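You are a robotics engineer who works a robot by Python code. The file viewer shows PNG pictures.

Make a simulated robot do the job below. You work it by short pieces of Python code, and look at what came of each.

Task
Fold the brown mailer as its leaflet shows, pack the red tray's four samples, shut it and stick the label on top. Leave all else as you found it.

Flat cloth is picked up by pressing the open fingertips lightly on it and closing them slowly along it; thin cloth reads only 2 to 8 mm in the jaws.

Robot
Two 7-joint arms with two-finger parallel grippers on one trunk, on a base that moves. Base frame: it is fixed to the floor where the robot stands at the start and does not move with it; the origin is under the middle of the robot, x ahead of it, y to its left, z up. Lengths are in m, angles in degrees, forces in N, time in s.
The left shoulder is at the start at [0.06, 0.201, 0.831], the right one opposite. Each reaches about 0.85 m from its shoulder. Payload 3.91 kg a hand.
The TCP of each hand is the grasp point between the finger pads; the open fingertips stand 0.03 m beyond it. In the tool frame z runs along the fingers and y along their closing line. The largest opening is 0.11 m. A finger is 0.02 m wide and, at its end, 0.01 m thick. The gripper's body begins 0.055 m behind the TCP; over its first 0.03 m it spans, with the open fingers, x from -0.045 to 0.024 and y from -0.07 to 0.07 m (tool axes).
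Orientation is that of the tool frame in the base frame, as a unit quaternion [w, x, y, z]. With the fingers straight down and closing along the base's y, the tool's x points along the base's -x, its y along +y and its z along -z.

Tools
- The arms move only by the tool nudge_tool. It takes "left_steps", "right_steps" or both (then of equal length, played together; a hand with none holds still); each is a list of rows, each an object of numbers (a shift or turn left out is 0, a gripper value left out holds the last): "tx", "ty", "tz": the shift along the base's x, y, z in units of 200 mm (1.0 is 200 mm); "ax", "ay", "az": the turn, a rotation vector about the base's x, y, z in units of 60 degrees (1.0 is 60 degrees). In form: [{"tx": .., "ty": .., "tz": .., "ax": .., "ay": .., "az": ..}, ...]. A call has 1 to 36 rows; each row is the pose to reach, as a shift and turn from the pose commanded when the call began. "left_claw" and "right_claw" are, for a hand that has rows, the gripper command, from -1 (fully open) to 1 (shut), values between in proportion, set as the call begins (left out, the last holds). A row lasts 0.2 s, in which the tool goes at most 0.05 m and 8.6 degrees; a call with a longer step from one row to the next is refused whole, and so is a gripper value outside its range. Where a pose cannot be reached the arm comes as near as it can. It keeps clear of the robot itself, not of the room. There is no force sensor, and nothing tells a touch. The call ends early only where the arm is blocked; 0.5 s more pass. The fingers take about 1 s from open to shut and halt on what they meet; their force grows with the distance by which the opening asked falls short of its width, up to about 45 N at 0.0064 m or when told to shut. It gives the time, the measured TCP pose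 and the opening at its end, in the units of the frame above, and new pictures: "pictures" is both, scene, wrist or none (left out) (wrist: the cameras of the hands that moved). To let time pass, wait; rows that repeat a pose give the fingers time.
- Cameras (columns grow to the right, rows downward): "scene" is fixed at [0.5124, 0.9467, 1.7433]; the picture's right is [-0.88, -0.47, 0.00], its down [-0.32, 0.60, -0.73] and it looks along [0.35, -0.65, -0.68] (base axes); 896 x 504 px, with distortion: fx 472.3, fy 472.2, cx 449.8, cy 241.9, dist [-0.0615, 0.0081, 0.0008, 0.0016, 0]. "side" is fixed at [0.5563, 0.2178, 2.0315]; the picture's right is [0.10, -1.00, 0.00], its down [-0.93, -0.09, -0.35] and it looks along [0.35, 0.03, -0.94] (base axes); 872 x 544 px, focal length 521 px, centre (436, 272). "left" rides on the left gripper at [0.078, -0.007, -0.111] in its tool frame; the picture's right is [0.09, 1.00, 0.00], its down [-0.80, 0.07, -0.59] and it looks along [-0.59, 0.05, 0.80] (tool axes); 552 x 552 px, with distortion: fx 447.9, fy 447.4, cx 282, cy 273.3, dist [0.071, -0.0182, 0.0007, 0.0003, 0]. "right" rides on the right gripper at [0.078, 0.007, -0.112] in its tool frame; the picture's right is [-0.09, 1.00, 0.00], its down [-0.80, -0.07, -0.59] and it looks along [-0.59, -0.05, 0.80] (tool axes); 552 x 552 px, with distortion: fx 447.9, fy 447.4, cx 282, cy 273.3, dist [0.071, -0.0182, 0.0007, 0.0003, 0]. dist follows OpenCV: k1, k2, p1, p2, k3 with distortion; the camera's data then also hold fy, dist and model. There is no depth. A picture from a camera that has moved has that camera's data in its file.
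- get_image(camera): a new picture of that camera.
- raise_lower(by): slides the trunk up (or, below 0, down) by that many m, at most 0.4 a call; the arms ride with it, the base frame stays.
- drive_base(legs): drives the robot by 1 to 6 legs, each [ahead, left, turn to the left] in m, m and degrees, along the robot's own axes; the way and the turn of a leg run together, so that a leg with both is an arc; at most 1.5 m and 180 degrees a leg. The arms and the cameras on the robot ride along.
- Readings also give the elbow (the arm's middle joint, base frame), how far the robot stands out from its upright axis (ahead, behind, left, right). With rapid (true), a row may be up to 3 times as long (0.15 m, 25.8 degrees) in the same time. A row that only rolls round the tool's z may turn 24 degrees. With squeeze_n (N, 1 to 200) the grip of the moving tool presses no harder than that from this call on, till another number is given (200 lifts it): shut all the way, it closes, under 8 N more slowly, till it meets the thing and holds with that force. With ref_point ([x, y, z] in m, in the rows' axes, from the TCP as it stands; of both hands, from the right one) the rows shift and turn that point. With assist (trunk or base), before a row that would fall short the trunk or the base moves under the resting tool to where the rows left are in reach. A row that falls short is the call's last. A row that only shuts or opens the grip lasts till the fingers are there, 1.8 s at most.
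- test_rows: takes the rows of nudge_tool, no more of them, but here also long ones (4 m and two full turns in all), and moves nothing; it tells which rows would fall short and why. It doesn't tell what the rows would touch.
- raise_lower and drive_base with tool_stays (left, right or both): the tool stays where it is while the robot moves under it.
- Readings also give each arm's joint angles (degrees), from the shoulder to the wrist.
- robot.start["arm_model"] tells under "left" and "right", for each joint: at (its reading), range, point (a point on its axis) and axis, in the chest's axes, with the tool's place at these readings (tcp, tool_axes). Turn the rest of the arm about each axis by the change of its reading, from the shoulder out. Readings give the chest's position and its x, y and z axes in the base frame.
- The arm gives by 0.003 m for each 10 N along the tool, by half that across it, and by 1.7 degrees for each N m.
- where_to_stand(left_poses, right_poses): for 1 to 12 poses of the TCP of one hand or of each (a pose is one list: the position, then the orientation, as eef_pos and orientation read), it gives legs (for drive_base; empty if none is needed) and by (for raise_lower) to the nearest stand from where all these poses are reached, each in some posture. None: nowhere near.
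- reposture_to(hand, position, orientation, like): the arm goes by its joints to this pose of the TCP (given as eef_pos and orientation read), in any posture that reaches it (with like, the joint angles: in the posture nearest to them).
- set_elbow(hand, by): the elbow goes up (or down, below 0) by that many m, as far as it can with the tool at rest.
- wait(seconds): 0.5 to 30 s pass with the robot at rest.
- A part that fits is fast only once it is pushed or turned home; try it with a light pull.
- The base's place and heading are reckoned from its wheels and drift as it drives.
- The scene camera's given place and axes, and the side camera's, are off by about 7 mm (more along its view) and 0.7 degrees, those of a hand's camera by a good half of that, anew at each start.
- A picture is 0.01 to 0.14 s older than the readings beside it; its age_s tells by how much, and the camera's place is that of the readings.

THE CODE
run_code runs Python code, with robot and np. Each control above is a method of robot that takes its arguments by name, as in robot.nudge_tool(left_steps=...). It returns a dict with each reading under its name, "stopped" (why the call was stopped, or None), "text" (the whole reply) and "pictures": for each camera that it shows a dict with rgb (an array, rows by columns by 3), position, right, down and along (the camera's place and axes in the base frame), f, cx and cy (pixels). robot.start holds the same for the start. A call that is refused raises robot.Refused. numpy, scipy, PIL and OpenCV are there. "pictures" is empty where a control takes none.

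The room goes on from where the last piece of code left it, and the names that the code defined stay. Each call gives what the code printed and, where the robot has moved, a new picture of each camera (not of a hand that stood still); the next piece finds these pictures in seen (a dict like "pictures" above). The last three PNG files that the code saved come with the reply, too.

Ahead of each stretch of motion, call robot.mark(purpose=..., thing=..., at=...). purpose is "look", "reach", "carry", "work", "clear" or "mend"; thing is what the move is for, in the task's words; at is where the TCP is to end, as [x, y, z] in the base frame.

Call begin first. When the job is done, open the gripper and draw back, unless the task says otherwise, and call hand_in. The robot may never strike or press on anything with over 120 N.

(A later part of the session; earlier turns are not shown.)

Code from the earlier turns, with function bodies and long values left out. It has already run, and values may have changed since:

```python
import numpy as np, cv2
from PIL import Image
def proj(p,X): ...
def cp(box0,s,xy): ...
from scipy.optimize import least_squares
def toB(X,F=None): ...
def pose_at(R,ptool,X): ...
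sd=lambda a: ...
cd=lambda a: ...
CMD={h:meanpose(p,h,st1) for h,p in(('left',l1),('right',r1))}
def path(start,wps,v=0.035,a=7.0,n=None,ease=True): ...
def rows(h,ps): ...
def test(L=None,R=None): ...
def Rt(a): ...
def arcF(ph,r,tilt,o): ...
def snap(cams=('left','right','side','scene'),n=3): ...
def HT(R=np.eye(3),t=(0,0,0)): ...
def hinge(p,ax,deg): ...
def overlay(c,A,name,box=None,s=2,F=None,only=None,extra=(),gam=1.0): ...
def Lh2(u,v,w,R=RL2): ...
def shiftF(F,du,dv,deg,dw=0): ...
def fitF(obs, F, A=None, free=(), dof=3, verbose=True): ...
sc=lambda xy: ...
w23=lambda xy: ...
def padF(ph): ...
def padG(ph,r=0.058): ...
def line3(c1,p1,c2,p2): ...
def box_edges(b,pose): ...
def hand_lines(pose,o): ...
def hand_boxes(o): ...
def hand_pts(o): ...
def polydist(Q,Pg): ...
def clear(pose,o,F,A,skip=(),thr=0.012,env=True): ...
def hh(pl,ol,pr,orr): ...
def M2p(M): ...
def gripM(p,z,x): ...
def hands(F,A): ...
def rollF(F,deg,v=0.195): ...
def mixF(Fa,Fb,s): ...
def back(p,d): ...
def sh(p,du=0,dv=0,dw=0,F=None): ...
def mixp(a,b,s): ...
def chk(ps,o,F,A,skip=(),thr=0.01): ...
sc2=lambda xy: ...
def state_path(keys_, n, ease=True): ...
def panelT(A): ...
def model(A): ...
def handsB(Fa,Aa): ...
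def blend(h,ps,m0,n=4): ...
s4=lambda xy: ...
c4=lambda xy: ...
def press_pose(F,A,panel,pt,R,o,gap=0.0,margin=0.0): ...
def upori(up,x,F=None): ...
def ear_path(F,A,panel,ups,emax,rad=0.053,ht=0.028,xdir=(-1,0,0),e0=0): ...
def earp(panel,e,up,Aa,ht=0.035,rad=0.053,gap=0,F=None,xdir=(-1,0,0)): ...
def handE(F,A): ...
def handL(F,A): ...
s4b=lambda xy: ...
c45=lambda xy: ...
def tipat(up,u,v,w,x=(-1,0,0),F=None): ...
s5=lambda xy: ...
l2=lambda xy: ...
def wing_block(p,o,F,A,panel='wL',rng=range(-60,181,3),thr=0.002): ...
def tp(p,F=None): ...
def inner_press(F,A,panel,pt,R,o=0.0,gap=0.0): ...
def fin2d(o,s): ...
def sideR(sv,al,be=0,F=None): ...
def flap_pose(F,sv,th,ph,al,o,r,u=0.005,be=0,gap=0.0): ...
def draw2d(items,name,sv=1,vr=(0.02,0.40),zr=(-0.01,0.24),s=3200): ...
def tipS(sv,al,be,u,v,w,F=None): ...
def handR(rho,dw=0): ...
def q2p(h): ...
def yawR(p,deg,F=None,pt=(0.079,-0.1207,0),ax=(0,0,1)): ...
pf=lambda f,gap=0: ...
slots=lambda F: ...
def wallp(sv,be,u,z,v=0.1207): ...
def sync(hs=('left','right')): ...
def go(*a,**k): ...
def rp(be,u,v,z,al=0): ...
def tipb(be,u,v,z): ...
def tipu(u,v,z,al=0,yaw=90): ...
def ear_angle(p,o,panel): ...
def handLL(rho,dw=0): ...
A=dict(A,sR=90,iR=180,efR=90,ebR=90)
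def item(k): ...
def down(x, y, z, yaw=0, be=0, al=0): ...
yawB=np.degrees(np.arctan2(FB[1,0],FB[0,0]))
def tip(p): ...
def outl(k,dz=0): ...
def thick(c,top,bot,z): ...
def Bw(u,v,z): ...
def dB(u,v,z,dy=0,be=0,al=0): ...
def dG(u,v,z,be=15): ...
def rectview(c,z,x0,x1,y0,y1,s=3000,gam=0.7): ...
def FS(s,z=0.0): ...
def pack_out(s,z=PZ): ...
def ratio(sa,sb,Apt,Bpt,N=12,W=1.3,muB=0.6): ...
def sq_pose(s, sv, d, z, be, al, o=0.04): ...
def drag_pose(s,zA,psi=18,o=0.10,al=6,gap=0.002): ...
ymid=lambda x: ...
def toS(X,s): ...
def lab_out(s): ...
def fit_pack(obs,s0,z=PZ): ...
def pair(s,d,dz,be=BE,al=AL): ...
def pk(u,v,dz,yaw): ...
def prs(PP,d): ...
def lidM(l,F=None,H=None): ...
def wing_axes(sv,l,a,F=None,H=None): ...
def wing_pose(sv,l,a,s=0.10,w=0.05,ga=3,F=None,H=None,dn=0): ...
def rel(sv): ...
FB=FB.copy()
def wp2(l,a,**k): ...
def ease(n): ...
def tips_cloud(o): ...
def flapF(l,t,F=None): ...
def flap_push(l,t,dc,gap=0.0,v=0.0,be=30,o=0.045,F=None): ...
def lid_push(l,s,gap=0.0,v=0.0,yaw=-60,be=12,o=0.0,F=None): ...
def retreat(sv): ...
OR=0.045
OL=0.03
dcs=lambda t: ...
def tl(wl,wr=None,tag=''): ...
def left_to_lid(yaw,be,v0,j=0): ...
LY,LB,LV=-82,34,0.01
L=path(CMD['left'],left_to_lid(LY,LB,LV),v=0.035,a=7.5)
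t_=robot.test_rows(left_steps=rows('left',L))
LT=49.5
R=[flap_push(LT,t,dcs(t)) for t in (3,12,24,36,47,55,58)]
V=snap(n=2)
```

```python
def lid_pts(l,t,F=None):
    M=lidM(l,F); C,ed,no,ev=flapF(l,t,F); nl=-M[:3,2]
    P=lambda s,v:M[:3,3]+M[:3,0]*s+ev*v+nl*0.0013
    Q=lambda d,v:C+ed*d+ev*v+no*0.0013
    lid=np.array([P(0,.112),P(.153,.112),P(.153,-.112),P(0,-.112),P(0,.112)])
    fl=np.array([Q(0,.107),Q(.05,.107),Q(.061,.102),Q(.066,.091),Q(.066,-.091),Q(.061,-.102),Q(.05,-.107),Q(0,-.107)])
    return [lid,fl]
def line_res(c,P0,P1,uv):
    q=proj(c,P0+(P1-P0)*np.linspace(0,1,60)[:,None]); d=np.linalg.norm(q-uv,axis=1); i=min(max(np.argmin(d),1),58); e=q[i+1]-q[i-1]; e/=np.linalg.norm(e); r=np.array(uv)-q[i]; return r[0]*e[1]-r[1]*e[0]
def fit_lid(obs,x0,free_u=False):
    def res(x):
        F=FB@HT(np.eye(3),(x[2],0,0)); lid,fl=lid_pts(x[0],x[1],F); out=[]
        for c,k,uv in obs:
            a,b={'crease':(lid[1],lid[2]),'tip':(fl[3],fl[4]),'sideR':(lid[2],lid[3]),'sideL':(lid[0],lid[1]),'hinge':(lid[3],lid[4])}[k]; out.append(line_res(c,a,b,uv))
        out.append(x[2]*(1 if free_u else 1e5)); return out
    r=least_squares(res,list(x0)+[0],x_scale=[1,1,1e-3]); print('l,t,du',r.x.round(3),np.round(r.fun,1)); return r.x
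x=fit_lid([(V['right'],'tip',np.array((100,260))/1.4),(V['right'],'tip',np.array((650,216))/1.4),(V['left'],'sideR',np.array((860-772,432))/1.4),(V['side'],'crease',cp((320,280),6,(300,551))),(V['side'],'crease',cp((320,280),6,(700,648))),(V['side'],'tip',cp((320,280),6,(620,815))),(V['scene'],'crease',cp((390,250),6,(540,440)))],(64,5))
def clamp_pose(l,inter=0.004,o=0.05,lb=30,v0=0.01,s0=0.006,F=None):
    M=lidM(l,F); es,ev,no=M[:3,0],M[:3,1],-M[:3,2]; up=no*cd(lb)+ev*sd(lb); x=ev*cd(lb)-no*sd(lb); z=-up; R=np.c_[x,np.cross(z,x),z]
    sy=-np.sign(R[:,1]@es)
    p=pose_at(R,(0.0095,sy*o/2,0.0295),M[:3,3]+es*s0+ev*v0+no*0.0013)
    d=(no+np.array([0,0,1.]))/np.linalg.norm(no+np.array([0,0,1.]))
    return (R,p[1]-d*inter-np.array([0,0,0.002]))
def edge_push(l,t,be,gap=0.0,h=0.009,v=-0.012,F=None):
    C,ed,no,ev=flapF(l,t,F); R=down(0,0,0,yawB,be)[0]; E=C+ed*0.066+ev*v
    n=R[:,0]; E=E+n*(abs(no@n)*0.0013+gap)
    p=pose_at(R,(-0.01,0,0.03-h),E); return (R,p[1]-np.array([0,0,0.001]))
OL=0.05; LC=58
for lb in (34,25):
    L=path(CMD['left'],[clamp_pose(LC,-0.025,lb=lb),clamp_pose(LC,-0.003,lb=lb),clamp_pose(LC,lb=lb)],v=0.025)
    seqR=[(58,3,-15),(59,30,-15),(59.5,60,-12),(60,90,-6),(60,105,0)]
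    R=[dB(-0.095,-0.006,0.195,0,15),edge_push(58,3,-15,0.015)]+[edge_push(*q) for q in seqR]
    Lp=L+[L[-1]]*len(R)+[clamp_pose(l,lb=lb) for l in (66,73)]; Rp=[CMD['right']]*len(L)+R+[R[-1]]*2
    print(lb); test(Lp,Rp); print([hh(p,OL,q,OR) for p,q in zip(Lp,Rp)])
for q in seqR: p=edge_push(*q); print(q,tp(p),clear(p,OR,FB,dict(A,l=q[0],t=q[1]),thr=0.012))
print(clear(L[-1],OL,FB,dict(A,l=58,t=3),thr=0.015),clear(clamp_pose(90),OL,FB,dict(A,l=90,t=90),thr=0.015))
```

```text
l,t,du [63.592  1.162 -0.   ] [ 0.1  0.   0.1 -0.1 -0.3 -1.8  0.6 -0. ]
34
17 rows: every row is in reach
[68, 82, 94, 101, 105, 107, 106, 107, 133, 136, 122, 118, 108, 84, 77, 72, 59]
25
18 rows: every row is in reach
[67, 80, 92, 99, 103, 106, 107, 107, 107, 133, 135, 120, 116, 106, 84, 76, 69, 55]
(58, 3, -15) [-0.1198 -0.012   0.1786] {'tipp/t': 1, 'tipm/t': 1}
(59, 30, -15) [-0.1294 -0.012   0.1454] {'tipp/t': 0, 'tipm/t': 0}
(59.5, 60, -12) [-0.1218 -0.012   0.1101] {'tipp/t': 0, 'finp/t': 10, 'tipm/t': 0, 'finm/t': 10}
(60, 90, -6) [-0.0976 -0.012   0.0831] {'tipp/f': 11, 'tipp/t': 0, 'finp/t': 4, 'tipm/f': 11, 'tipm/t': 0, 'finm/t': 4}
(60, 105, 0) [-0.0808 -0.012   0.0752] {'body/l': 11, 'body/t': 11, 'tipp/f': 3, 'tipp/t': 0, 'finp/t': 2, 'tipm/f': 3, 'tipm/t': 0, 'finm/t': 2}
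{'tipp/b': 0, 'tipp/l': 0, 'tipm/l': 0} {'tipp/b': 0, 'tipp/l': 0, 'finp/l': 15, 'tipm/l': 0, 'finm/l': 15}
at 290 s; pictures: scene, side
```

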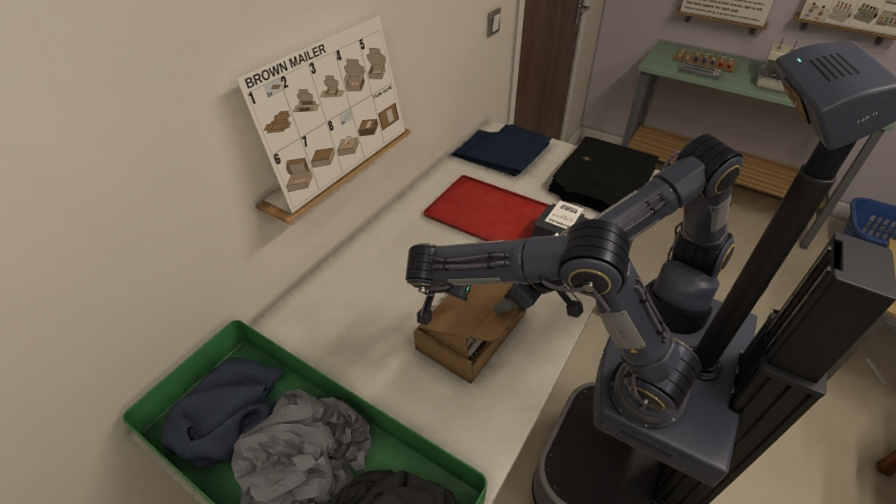

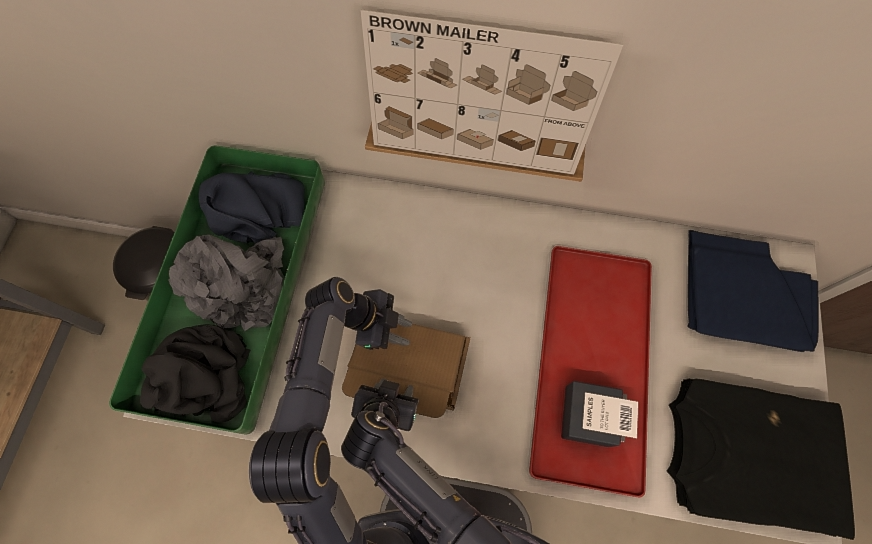

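```python
LB=31
def cl(l,inter=0.004): return clamp_pose(l,inter,lb=LB,s0=0.005)
L=path(CMD['left'],[cl(LC,-0.022),cl(LC,-0.004)],v=0.025)+[cl(LC,0.001),cl(LC,0.004)]
R=path(CMD['right'],[flap_push(64.0,5.0,0.056,v=-0.006,be=22)],n=len(L))
test(L,R); chk(L[:-3],OL,FB,dict(A,l=63.6,t=1),thr=0.008); print(tp(R[-1]),tp(CMD['right']))
robot.mark(purpose='mend',thing='brown mailer (hold it at the hinge, take the tuck flap by its edge)',at=[float(x) for x in L[-1][1]])
go(L=L,R=R,lo=OL)
V=snap(n=2)
Image.fromarray(np.hstack([overlay(V[h],None,None,s=1.4,gam=0.7,extra=lid_pts(64,5)) for h in('right','left')])).save('a.png')
overlay(V['scene'],None,'c.png',(390,250,560,400),6,extra=lid_pts(64,5))
overlay(V['side'],None,'b.png',(320,280,500,430),6,extra=lid_pts(64,5))
```

```text
10 rows: every row is in reach
[-0.1069 -0.006   0.1657] [-0.0769 -0.      0.1612]
left B [0.0704 0.0178 0.1147] err mm [0.2 0.8 5.5] deg [-0.2 -0.1  0.2] open 0.0497 q [14.1, 57.6, 21.1, 47.2, -4.8, 106.5, -77.1]
right B [-0.1194 -0.0061  0.1951] err mm [-1.3 -0.1  1.6] deg [-0.   0.2 -0.1] open 0.0452 q [-73.2, 45.2, -14.7, 81.1, -21.0, 64.1, 72.6]
t 293.6 chest [0.2965, 0.1517, 0.9811]
at 294 s; pictures: scene, right, left, side, a.png, c.png, b.png
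```

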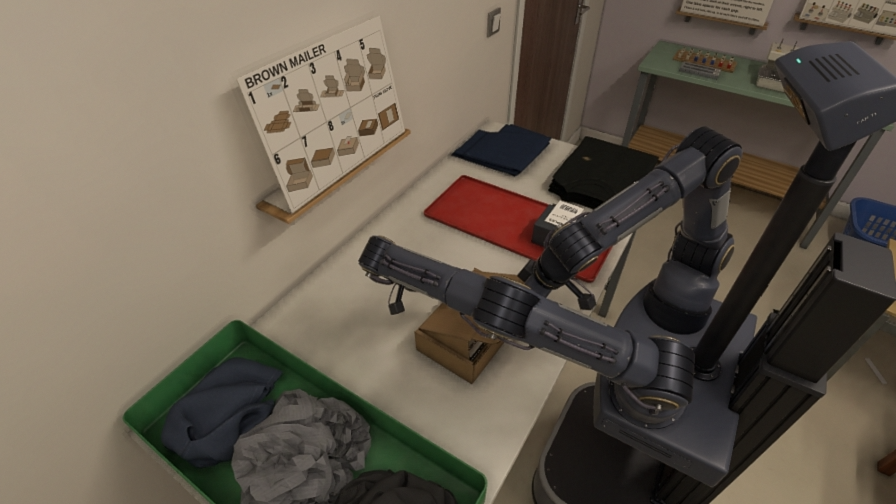

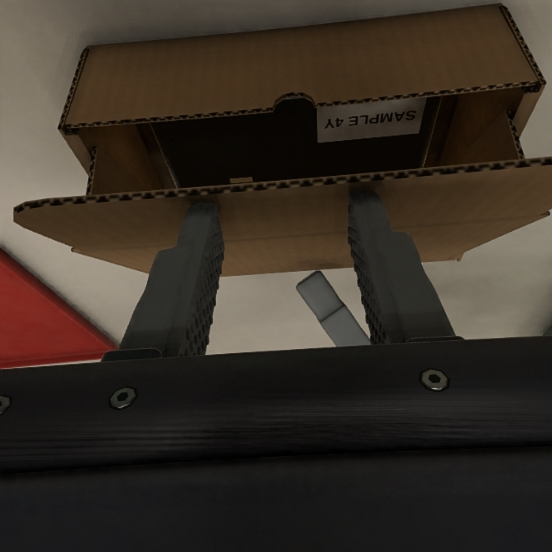

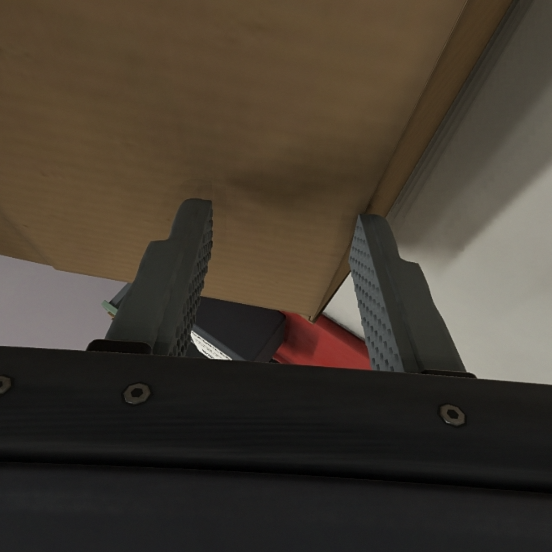

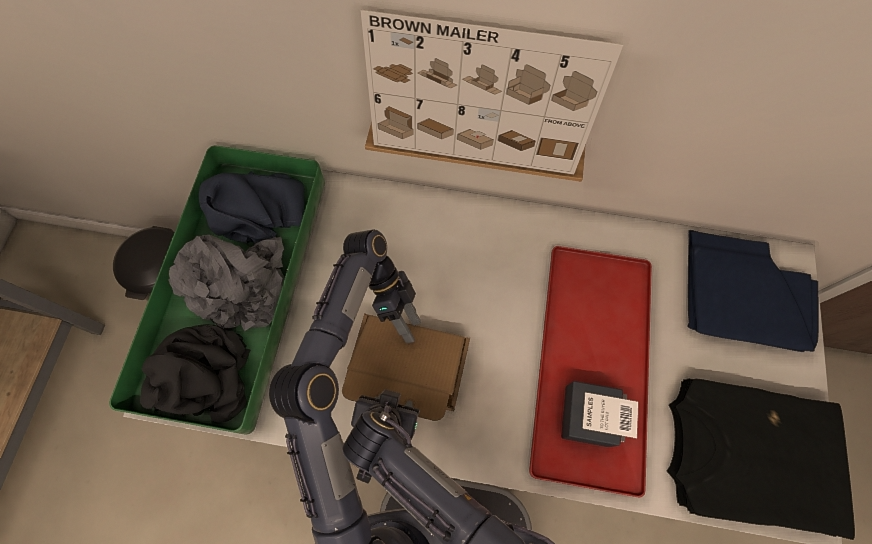

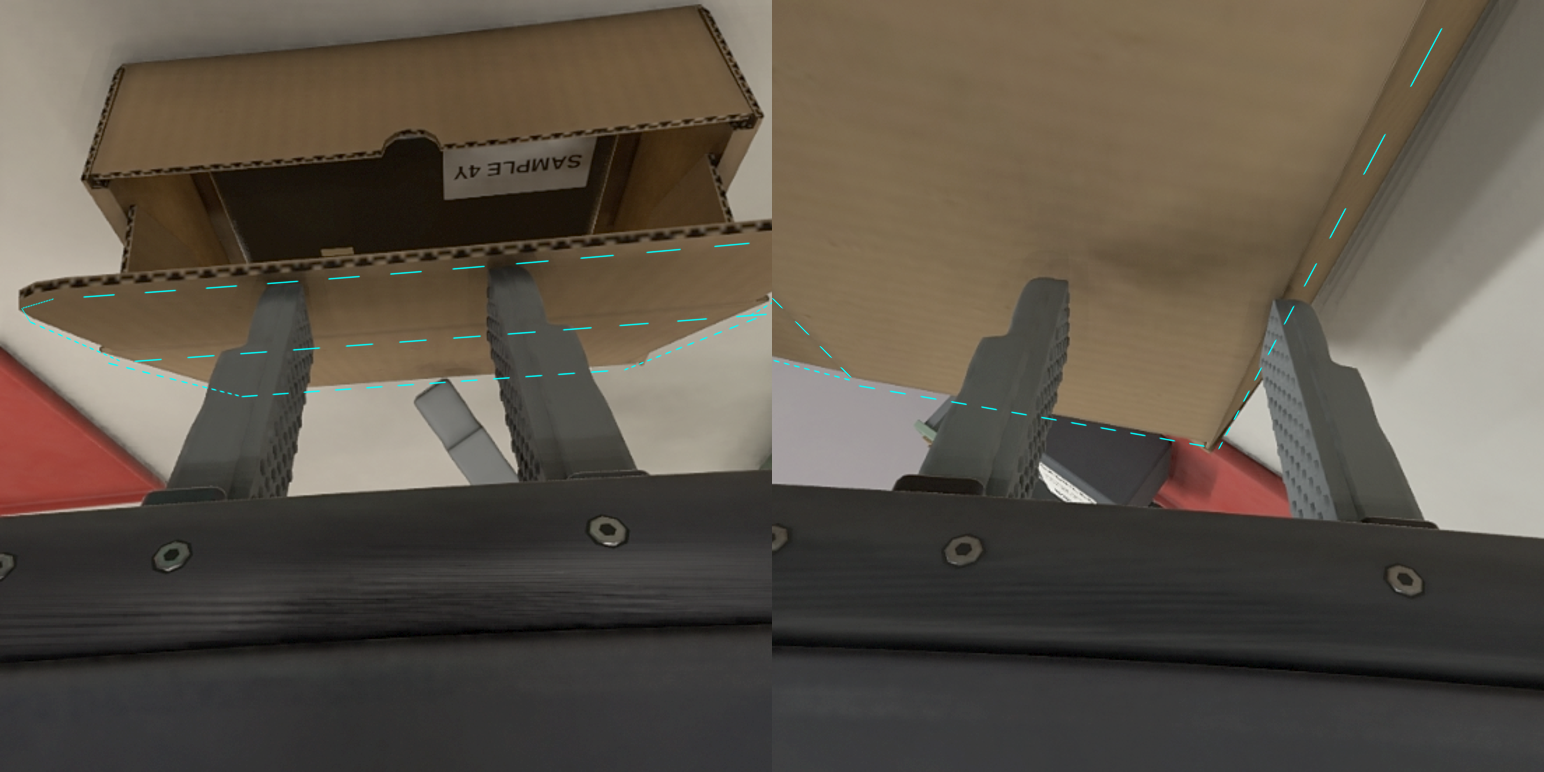

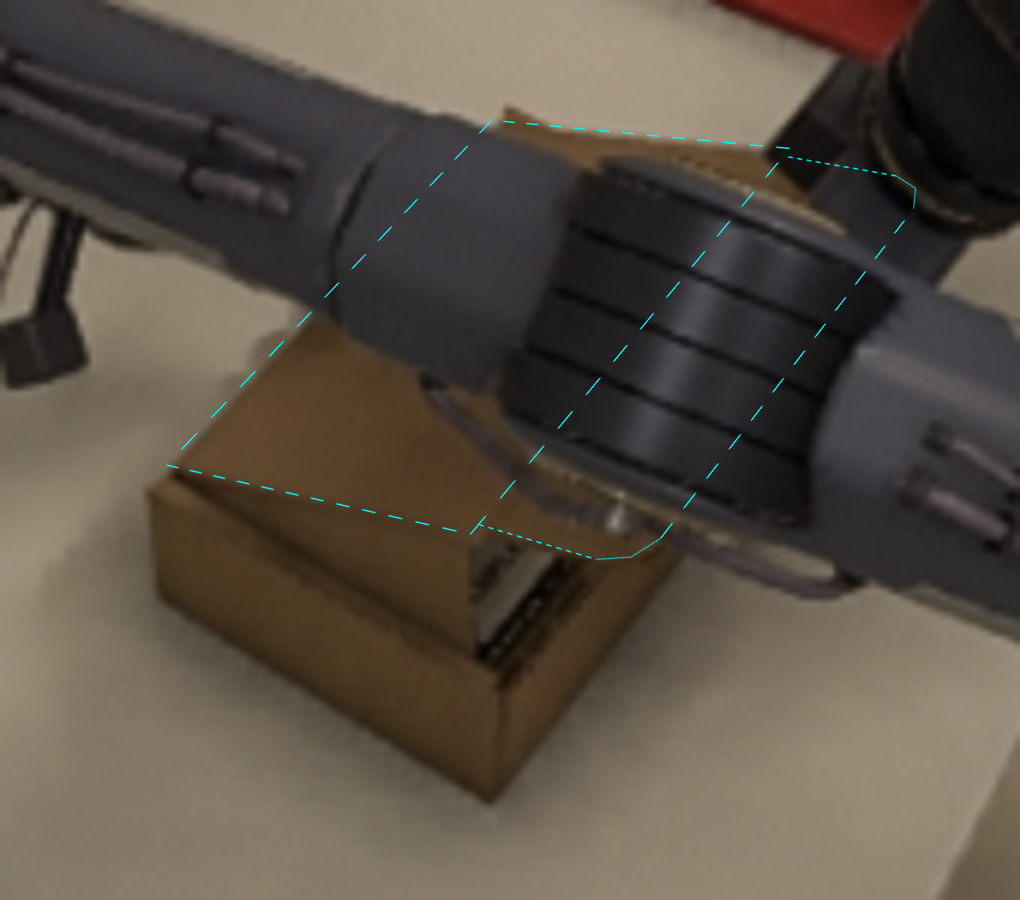

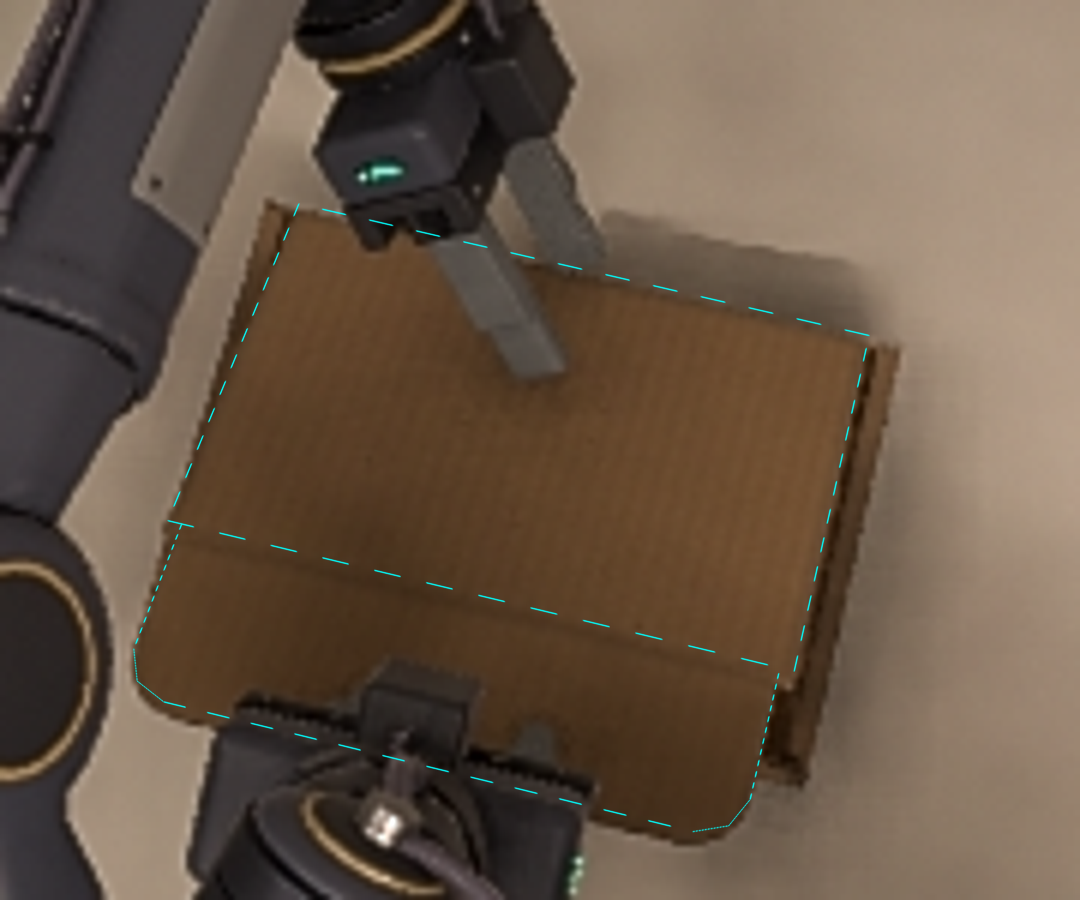

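```python
overlay(V['right'],A,'a.png',(0,0,552,290),2.8,only=('f','sL','sR'),gam=0.7,extra=lid_pts(64,5))
overlay(V['left'],None,'b.png',(250,0,552,340),3,gam=0.7,extra=lid_pts(64,5))
overlay(V['side'],A,'c.png',(320,280,500,430),6,only=('f','sL','sR','b'))
```

```text
at 294 s; pictures: a.png, b.png, c.png
```

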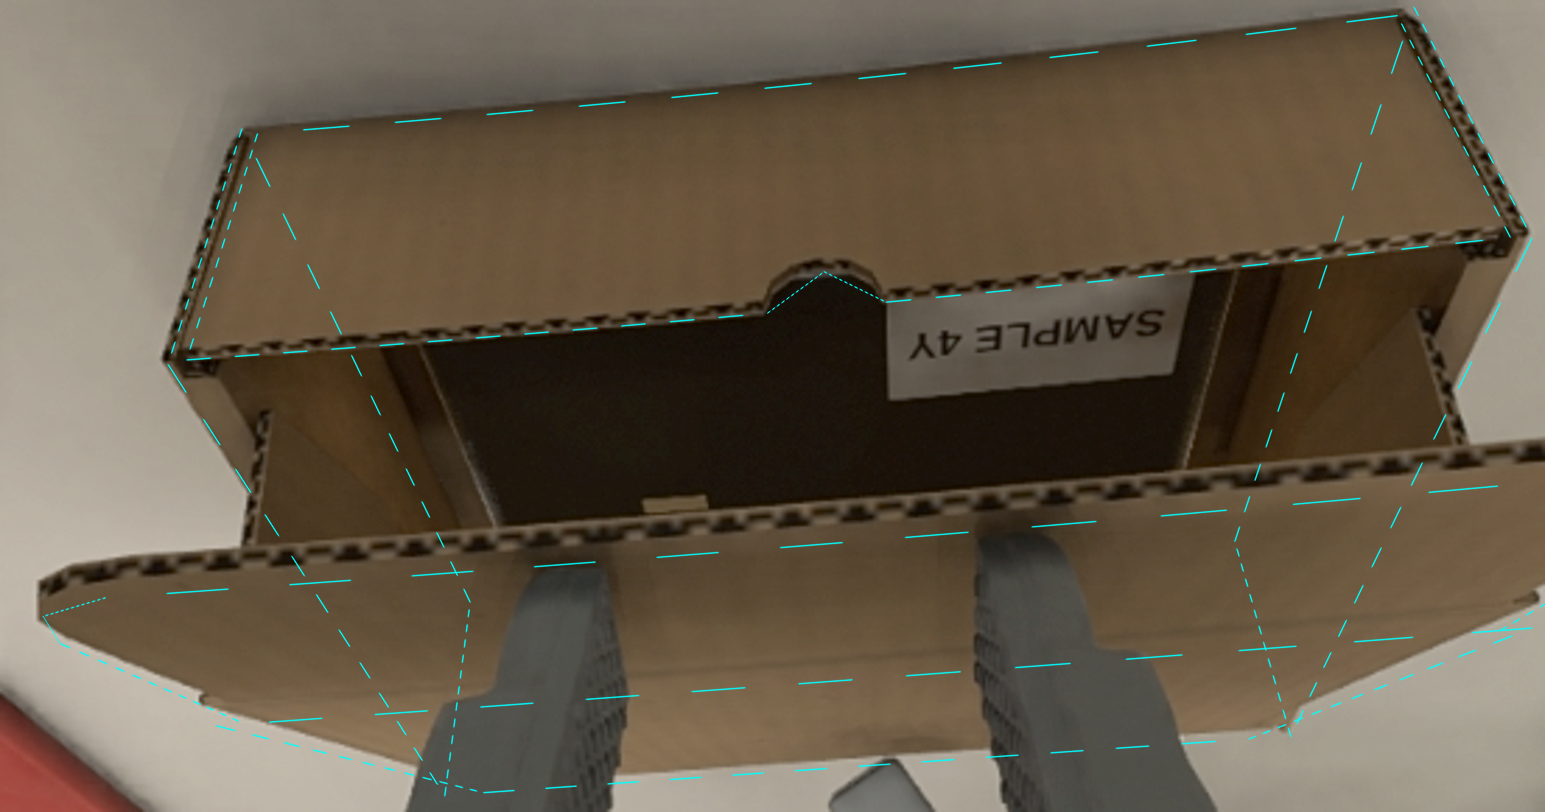

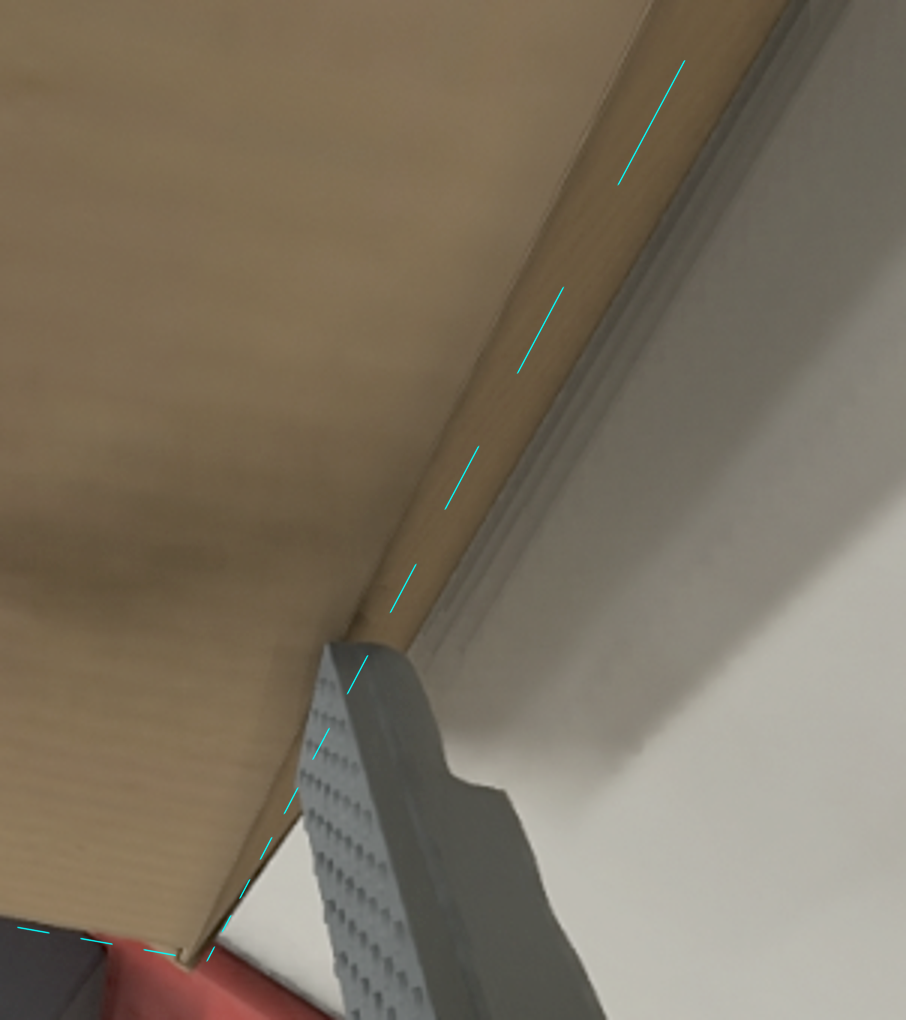

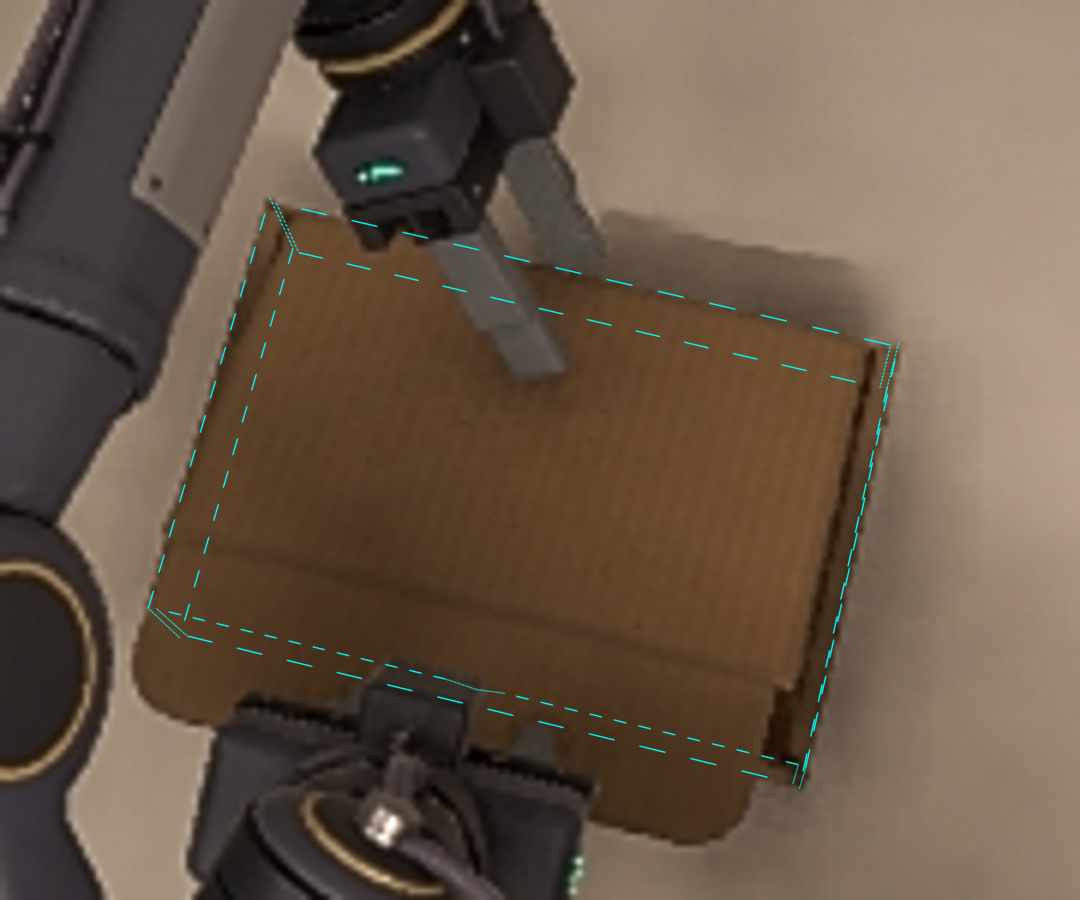

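```python
cr,cl_,cs=V['right'],V['left'],V['side']
obs=[(cr,'tip',cp((0,0),2.8,(300,568))),(cr,'tip',cp((0,0),2.8,(1300,484))),(cr,'crease',cp((0,0),2.8,(330,705))),(cr,'crease',cp((0,0),2.8,(1300,622))),
(cl_,'hinge',cp((250,0),3,(560,170))),(cl_,'hinge',cp((250,0),3,(380,570))),(cl_,'sideR',cp((250,0),3,(60,926))),
(cs,'crease',cp((320,280),6,(300,568))),(cs,'crease',cp((320,280),6,(700,662))),(cs,'tip',cp((320,280),6,(640,832))),(cs,'tip',cp((320,280),6,(205,725))),(cs,'hinge',cp((320,280),6,(750,316)))]
x=fit_lid(obs,(64,5),free_u=True)
print(toB(tip(q2p('right'))), toB(q2p('right')[1]+q2p('right')[0]@np.array([0.01,0,0.03])))
pl_=q2p('left'); print([toB(pl_[1]+pl_[0]@np.array([0.01,s*0.025,0.03])) for s in(1,-1)])
```

```text
l,t,du [64.326  3.456 -0.004] [ 0.6 -0.5  1.9 -1.8  1.5 -2.4 -0.1 -0.5 -0.2 -0.4 -0.3 -0.3 -0. ]
[-0.1083 -0.0061  0.1673] [-0.1175 -0.0061  0.1635]
[array([0.0753, 0.0109, 0.0753]), array([0.0329, 0.0108, 0.1017])]
at 294 s; pictures: none, as the robot has not moved
```

```python
HL=np.array([0.0772,0,0.0725])
VR=-0.008
hov=edge_push(58,3.5,-16,0.014,h=0.006,v=VR)
wr=[dB(-0.106,-0.006,0.188,0,14),dB(-0.122,VR,0.196,0,0),dB(-0.137,VR,0.188,0,-11),hov]
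R=path(CMD['right'],wr,v=0.02,a=7)
print([tp(p) for p in R]); test(R=R); chk(R[2:],OR,FB@HT(np.eye(3),(-0.003,0,0)),dict(A,l=58,t=3.5),thr=0.006)
go(R=R)
V=snap(n=2)
Image.fromarray(np.hstack([overlay(V[h],None,None,s=1.4,gam=0.7,extra=lid_pts(58,3.5)) for h in('right','left')])).save('a.png')
overlay(V['side'],None,'b.png',(320,280,500,430),6,extra=lid_pts(58,3.5))
```

```text
[array([-0.1059, -0.0059,  0.1731]), array([-0.1054, -0.0059,  0.1857]), array([-0.1098, -0.0065,  0.192 ]), array([-0.1178, -0.0076,  0.1955]), array([-0.1264, -0.0082,  0.1949]), array([-0.1356, -0.008 ,  0.1894]), array([-0.137 , -0.008 ,  0.1862]), array([-0.1355, -0.008 ,  0.185 ])]
8 rows: every row is in reach
  row 0 {'tipp/t': 4, 'tipm/t': 4}
left B [0.0707 0.0179 0.1148] err mm [0.5 0.8 5.6] deg [-0.3 -0.2  0.1] open 0.05 q [14.2, 57.6, 21.1, 47.2, -4.7, 106.6, -77.1]
right B [-0.1274 -0.0082  0.215 ] err mm [-0.1 -0.2  1.2] deg [0.1 0.  0.1] open 0.0452 q [-53.9, 52.3, -3.1, 59.9, 3.6, 92.4, 57.2]
t 295.5 chest [0.2969, 0.1517, 0.9809]
at 296 s; pictures: scene, right, side, a.png, b.png
```

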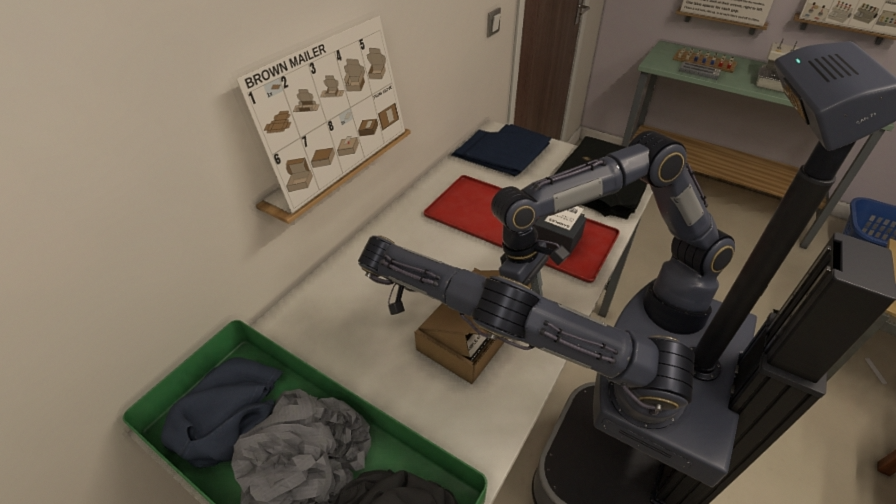

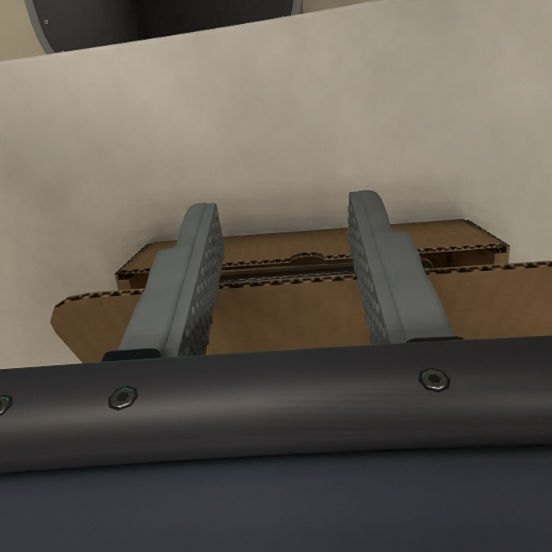

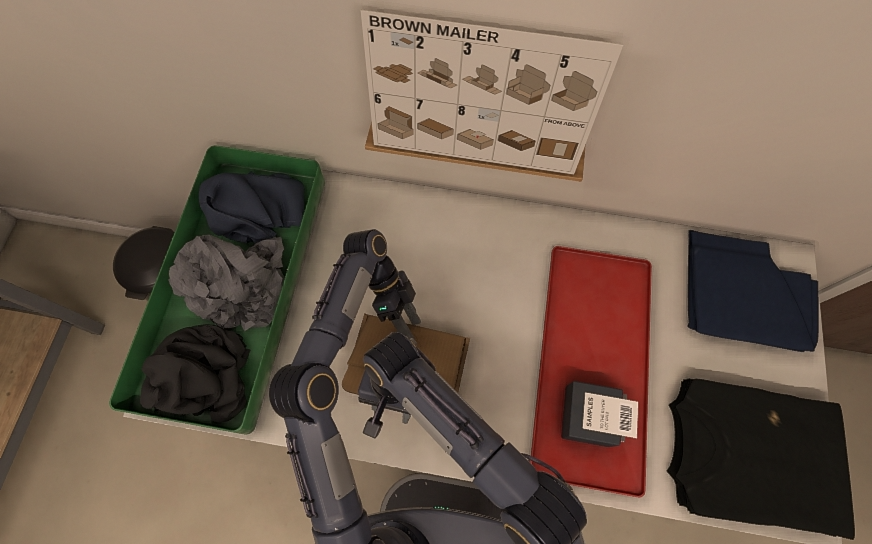

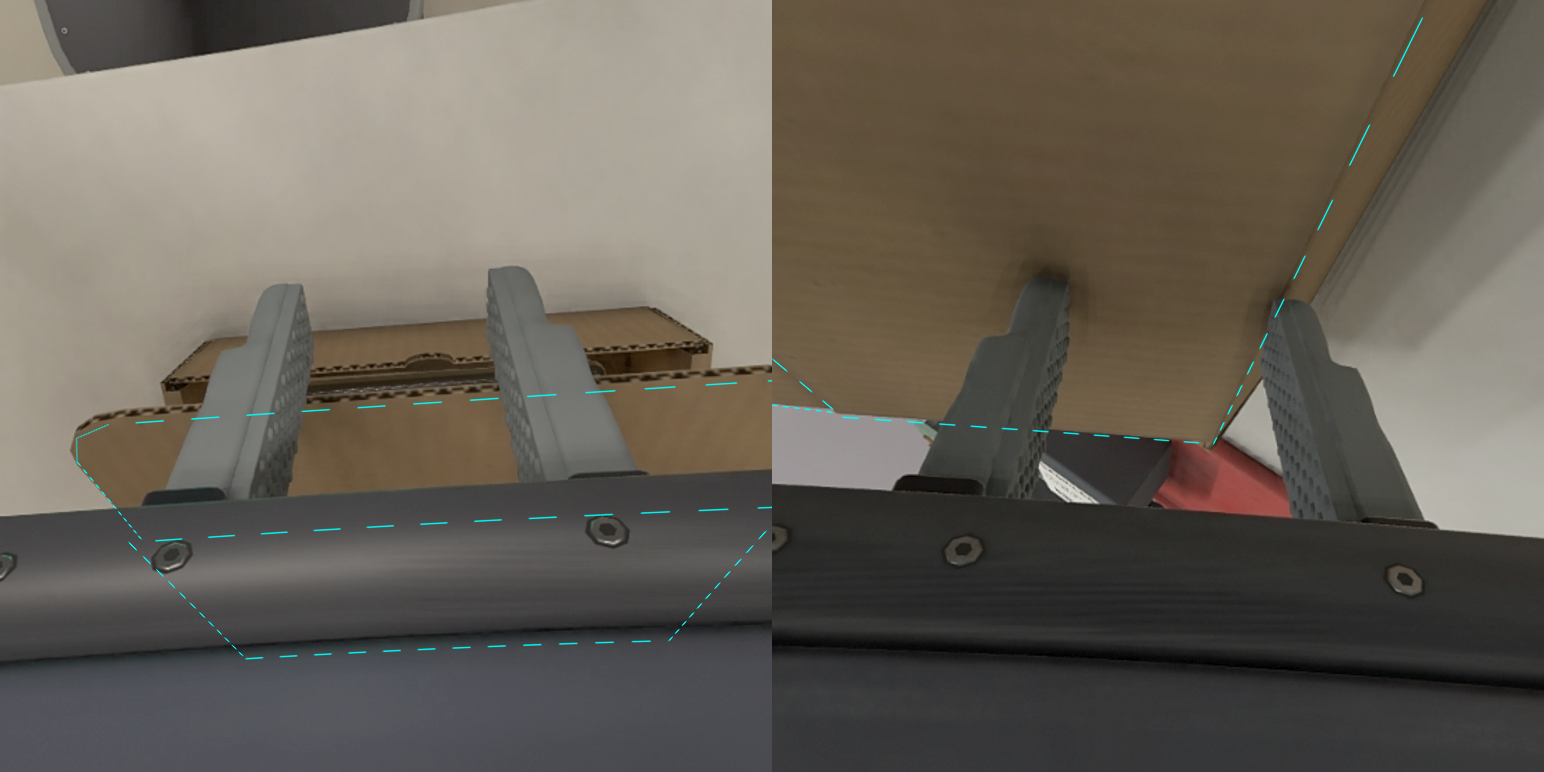

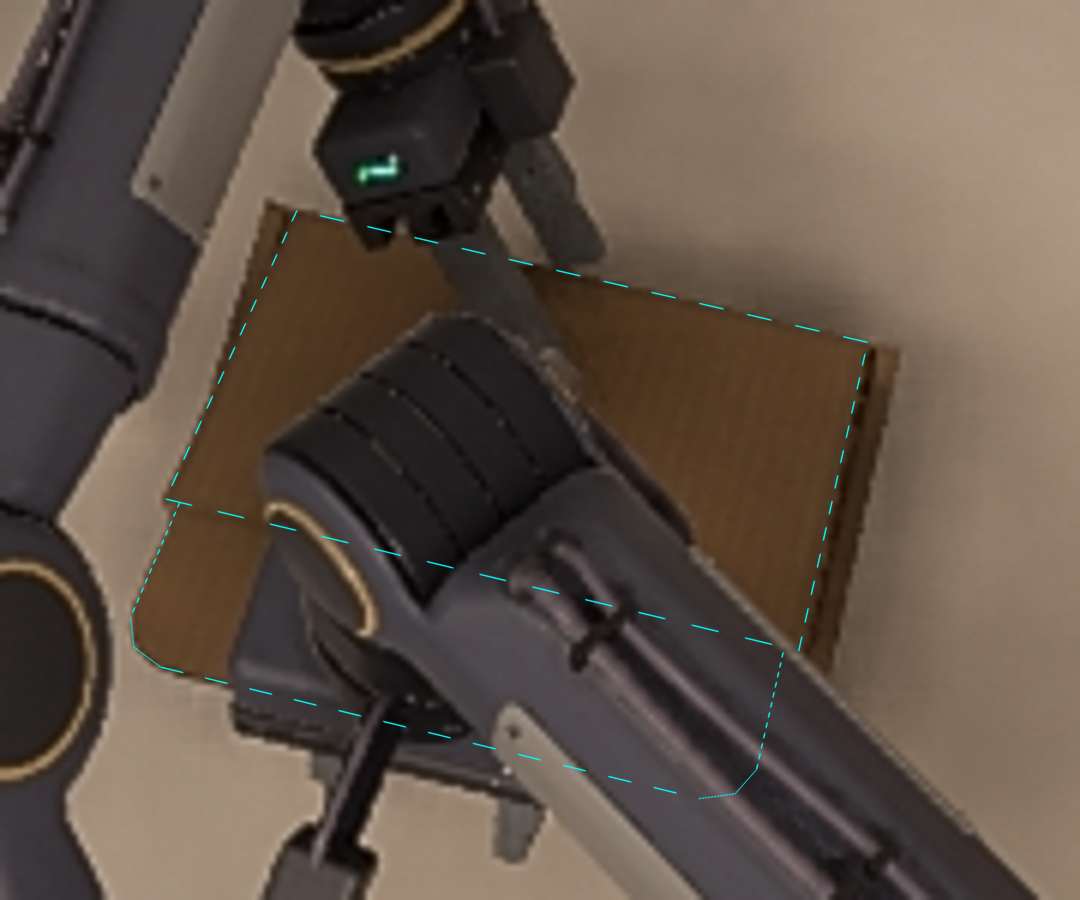

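```python
seq=[(58,3.5,-16,0.008,0.006),(58,3.5,-16,0.002,0.006),(58.3,7,-16,-0.001,0.0075),(58.7,13,-16,-0.002,0.009),(59,21,-16,-0.0015,0.009),(59.2,30,-16,-0.001,0.009),(59.3,37,-16,-0.0005,0.009),(59.3,40,-16,-0.0005,0.009)]
R=[edge_push(l,t,be,g,h,v=VR) for l,t,be,g,h in seq]
print([tp(p) for p in R]); test(R=R)
robot.mark(purpose='work',thing='tuck flap of the brown mailer (fold in)',at=[float(x) for x in edge_push(59,105,0,v=VR)[1]])
go(R=R)
V=snap(n=2)
Image.fromarray(np.hstack([overlay(V[h],None,None,s=1.4,gam=0.7,extra=lid_pts(59.3,40)) for h in('right','left')])).save('a.png')
overlay(V['side'],None,'b.png',(320,280,500,430),6,extra=lid_pts(59.3,40))
overlay(V['scene'],None,'c.png',(390,250,560,400),6,extra=lid_pts(59.3,40))
```

```text
[array([-0.1298, -0.008 ,  0.1833]), array([-0.124 , -0.008 ,  0.1817]), array([-0.1238, -0.008 ,  0.1748]), array([-0.1264, -0.008 ,  0.1653]), array([-0.1297, -0.008 ,  0.1555]), array([-0.1317, -0.008 ,  0.1447]), array([-0.132 , -0.008 ,  0.1365]), array([-0.1316, -0.008 ,  0.1331])]
8 rows: every row is in reach
left B [0.073  0.0174 0.1153] err mm [2.8 0.3 6.1] deg [-0.2 -1.   0.1] open 0.0506 q [14.1, 57.5, 21.1, 46.7, -4.8, 106.1, -77.4]
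right B [-0.1316 -0.0067  0.1634] err mm [-8.3  1.3  1.5] deg [0.1 0.7 0.2] open 0.0452 q [-52.8, 54.3, -2.9, 66.1, 3.8, 84.7, 55.7]
t 297.5 chest [0.2971, 0.1511, 0.9788]
at 298 s; pictures: scene, right, side, a.png, b.png, c.png
```

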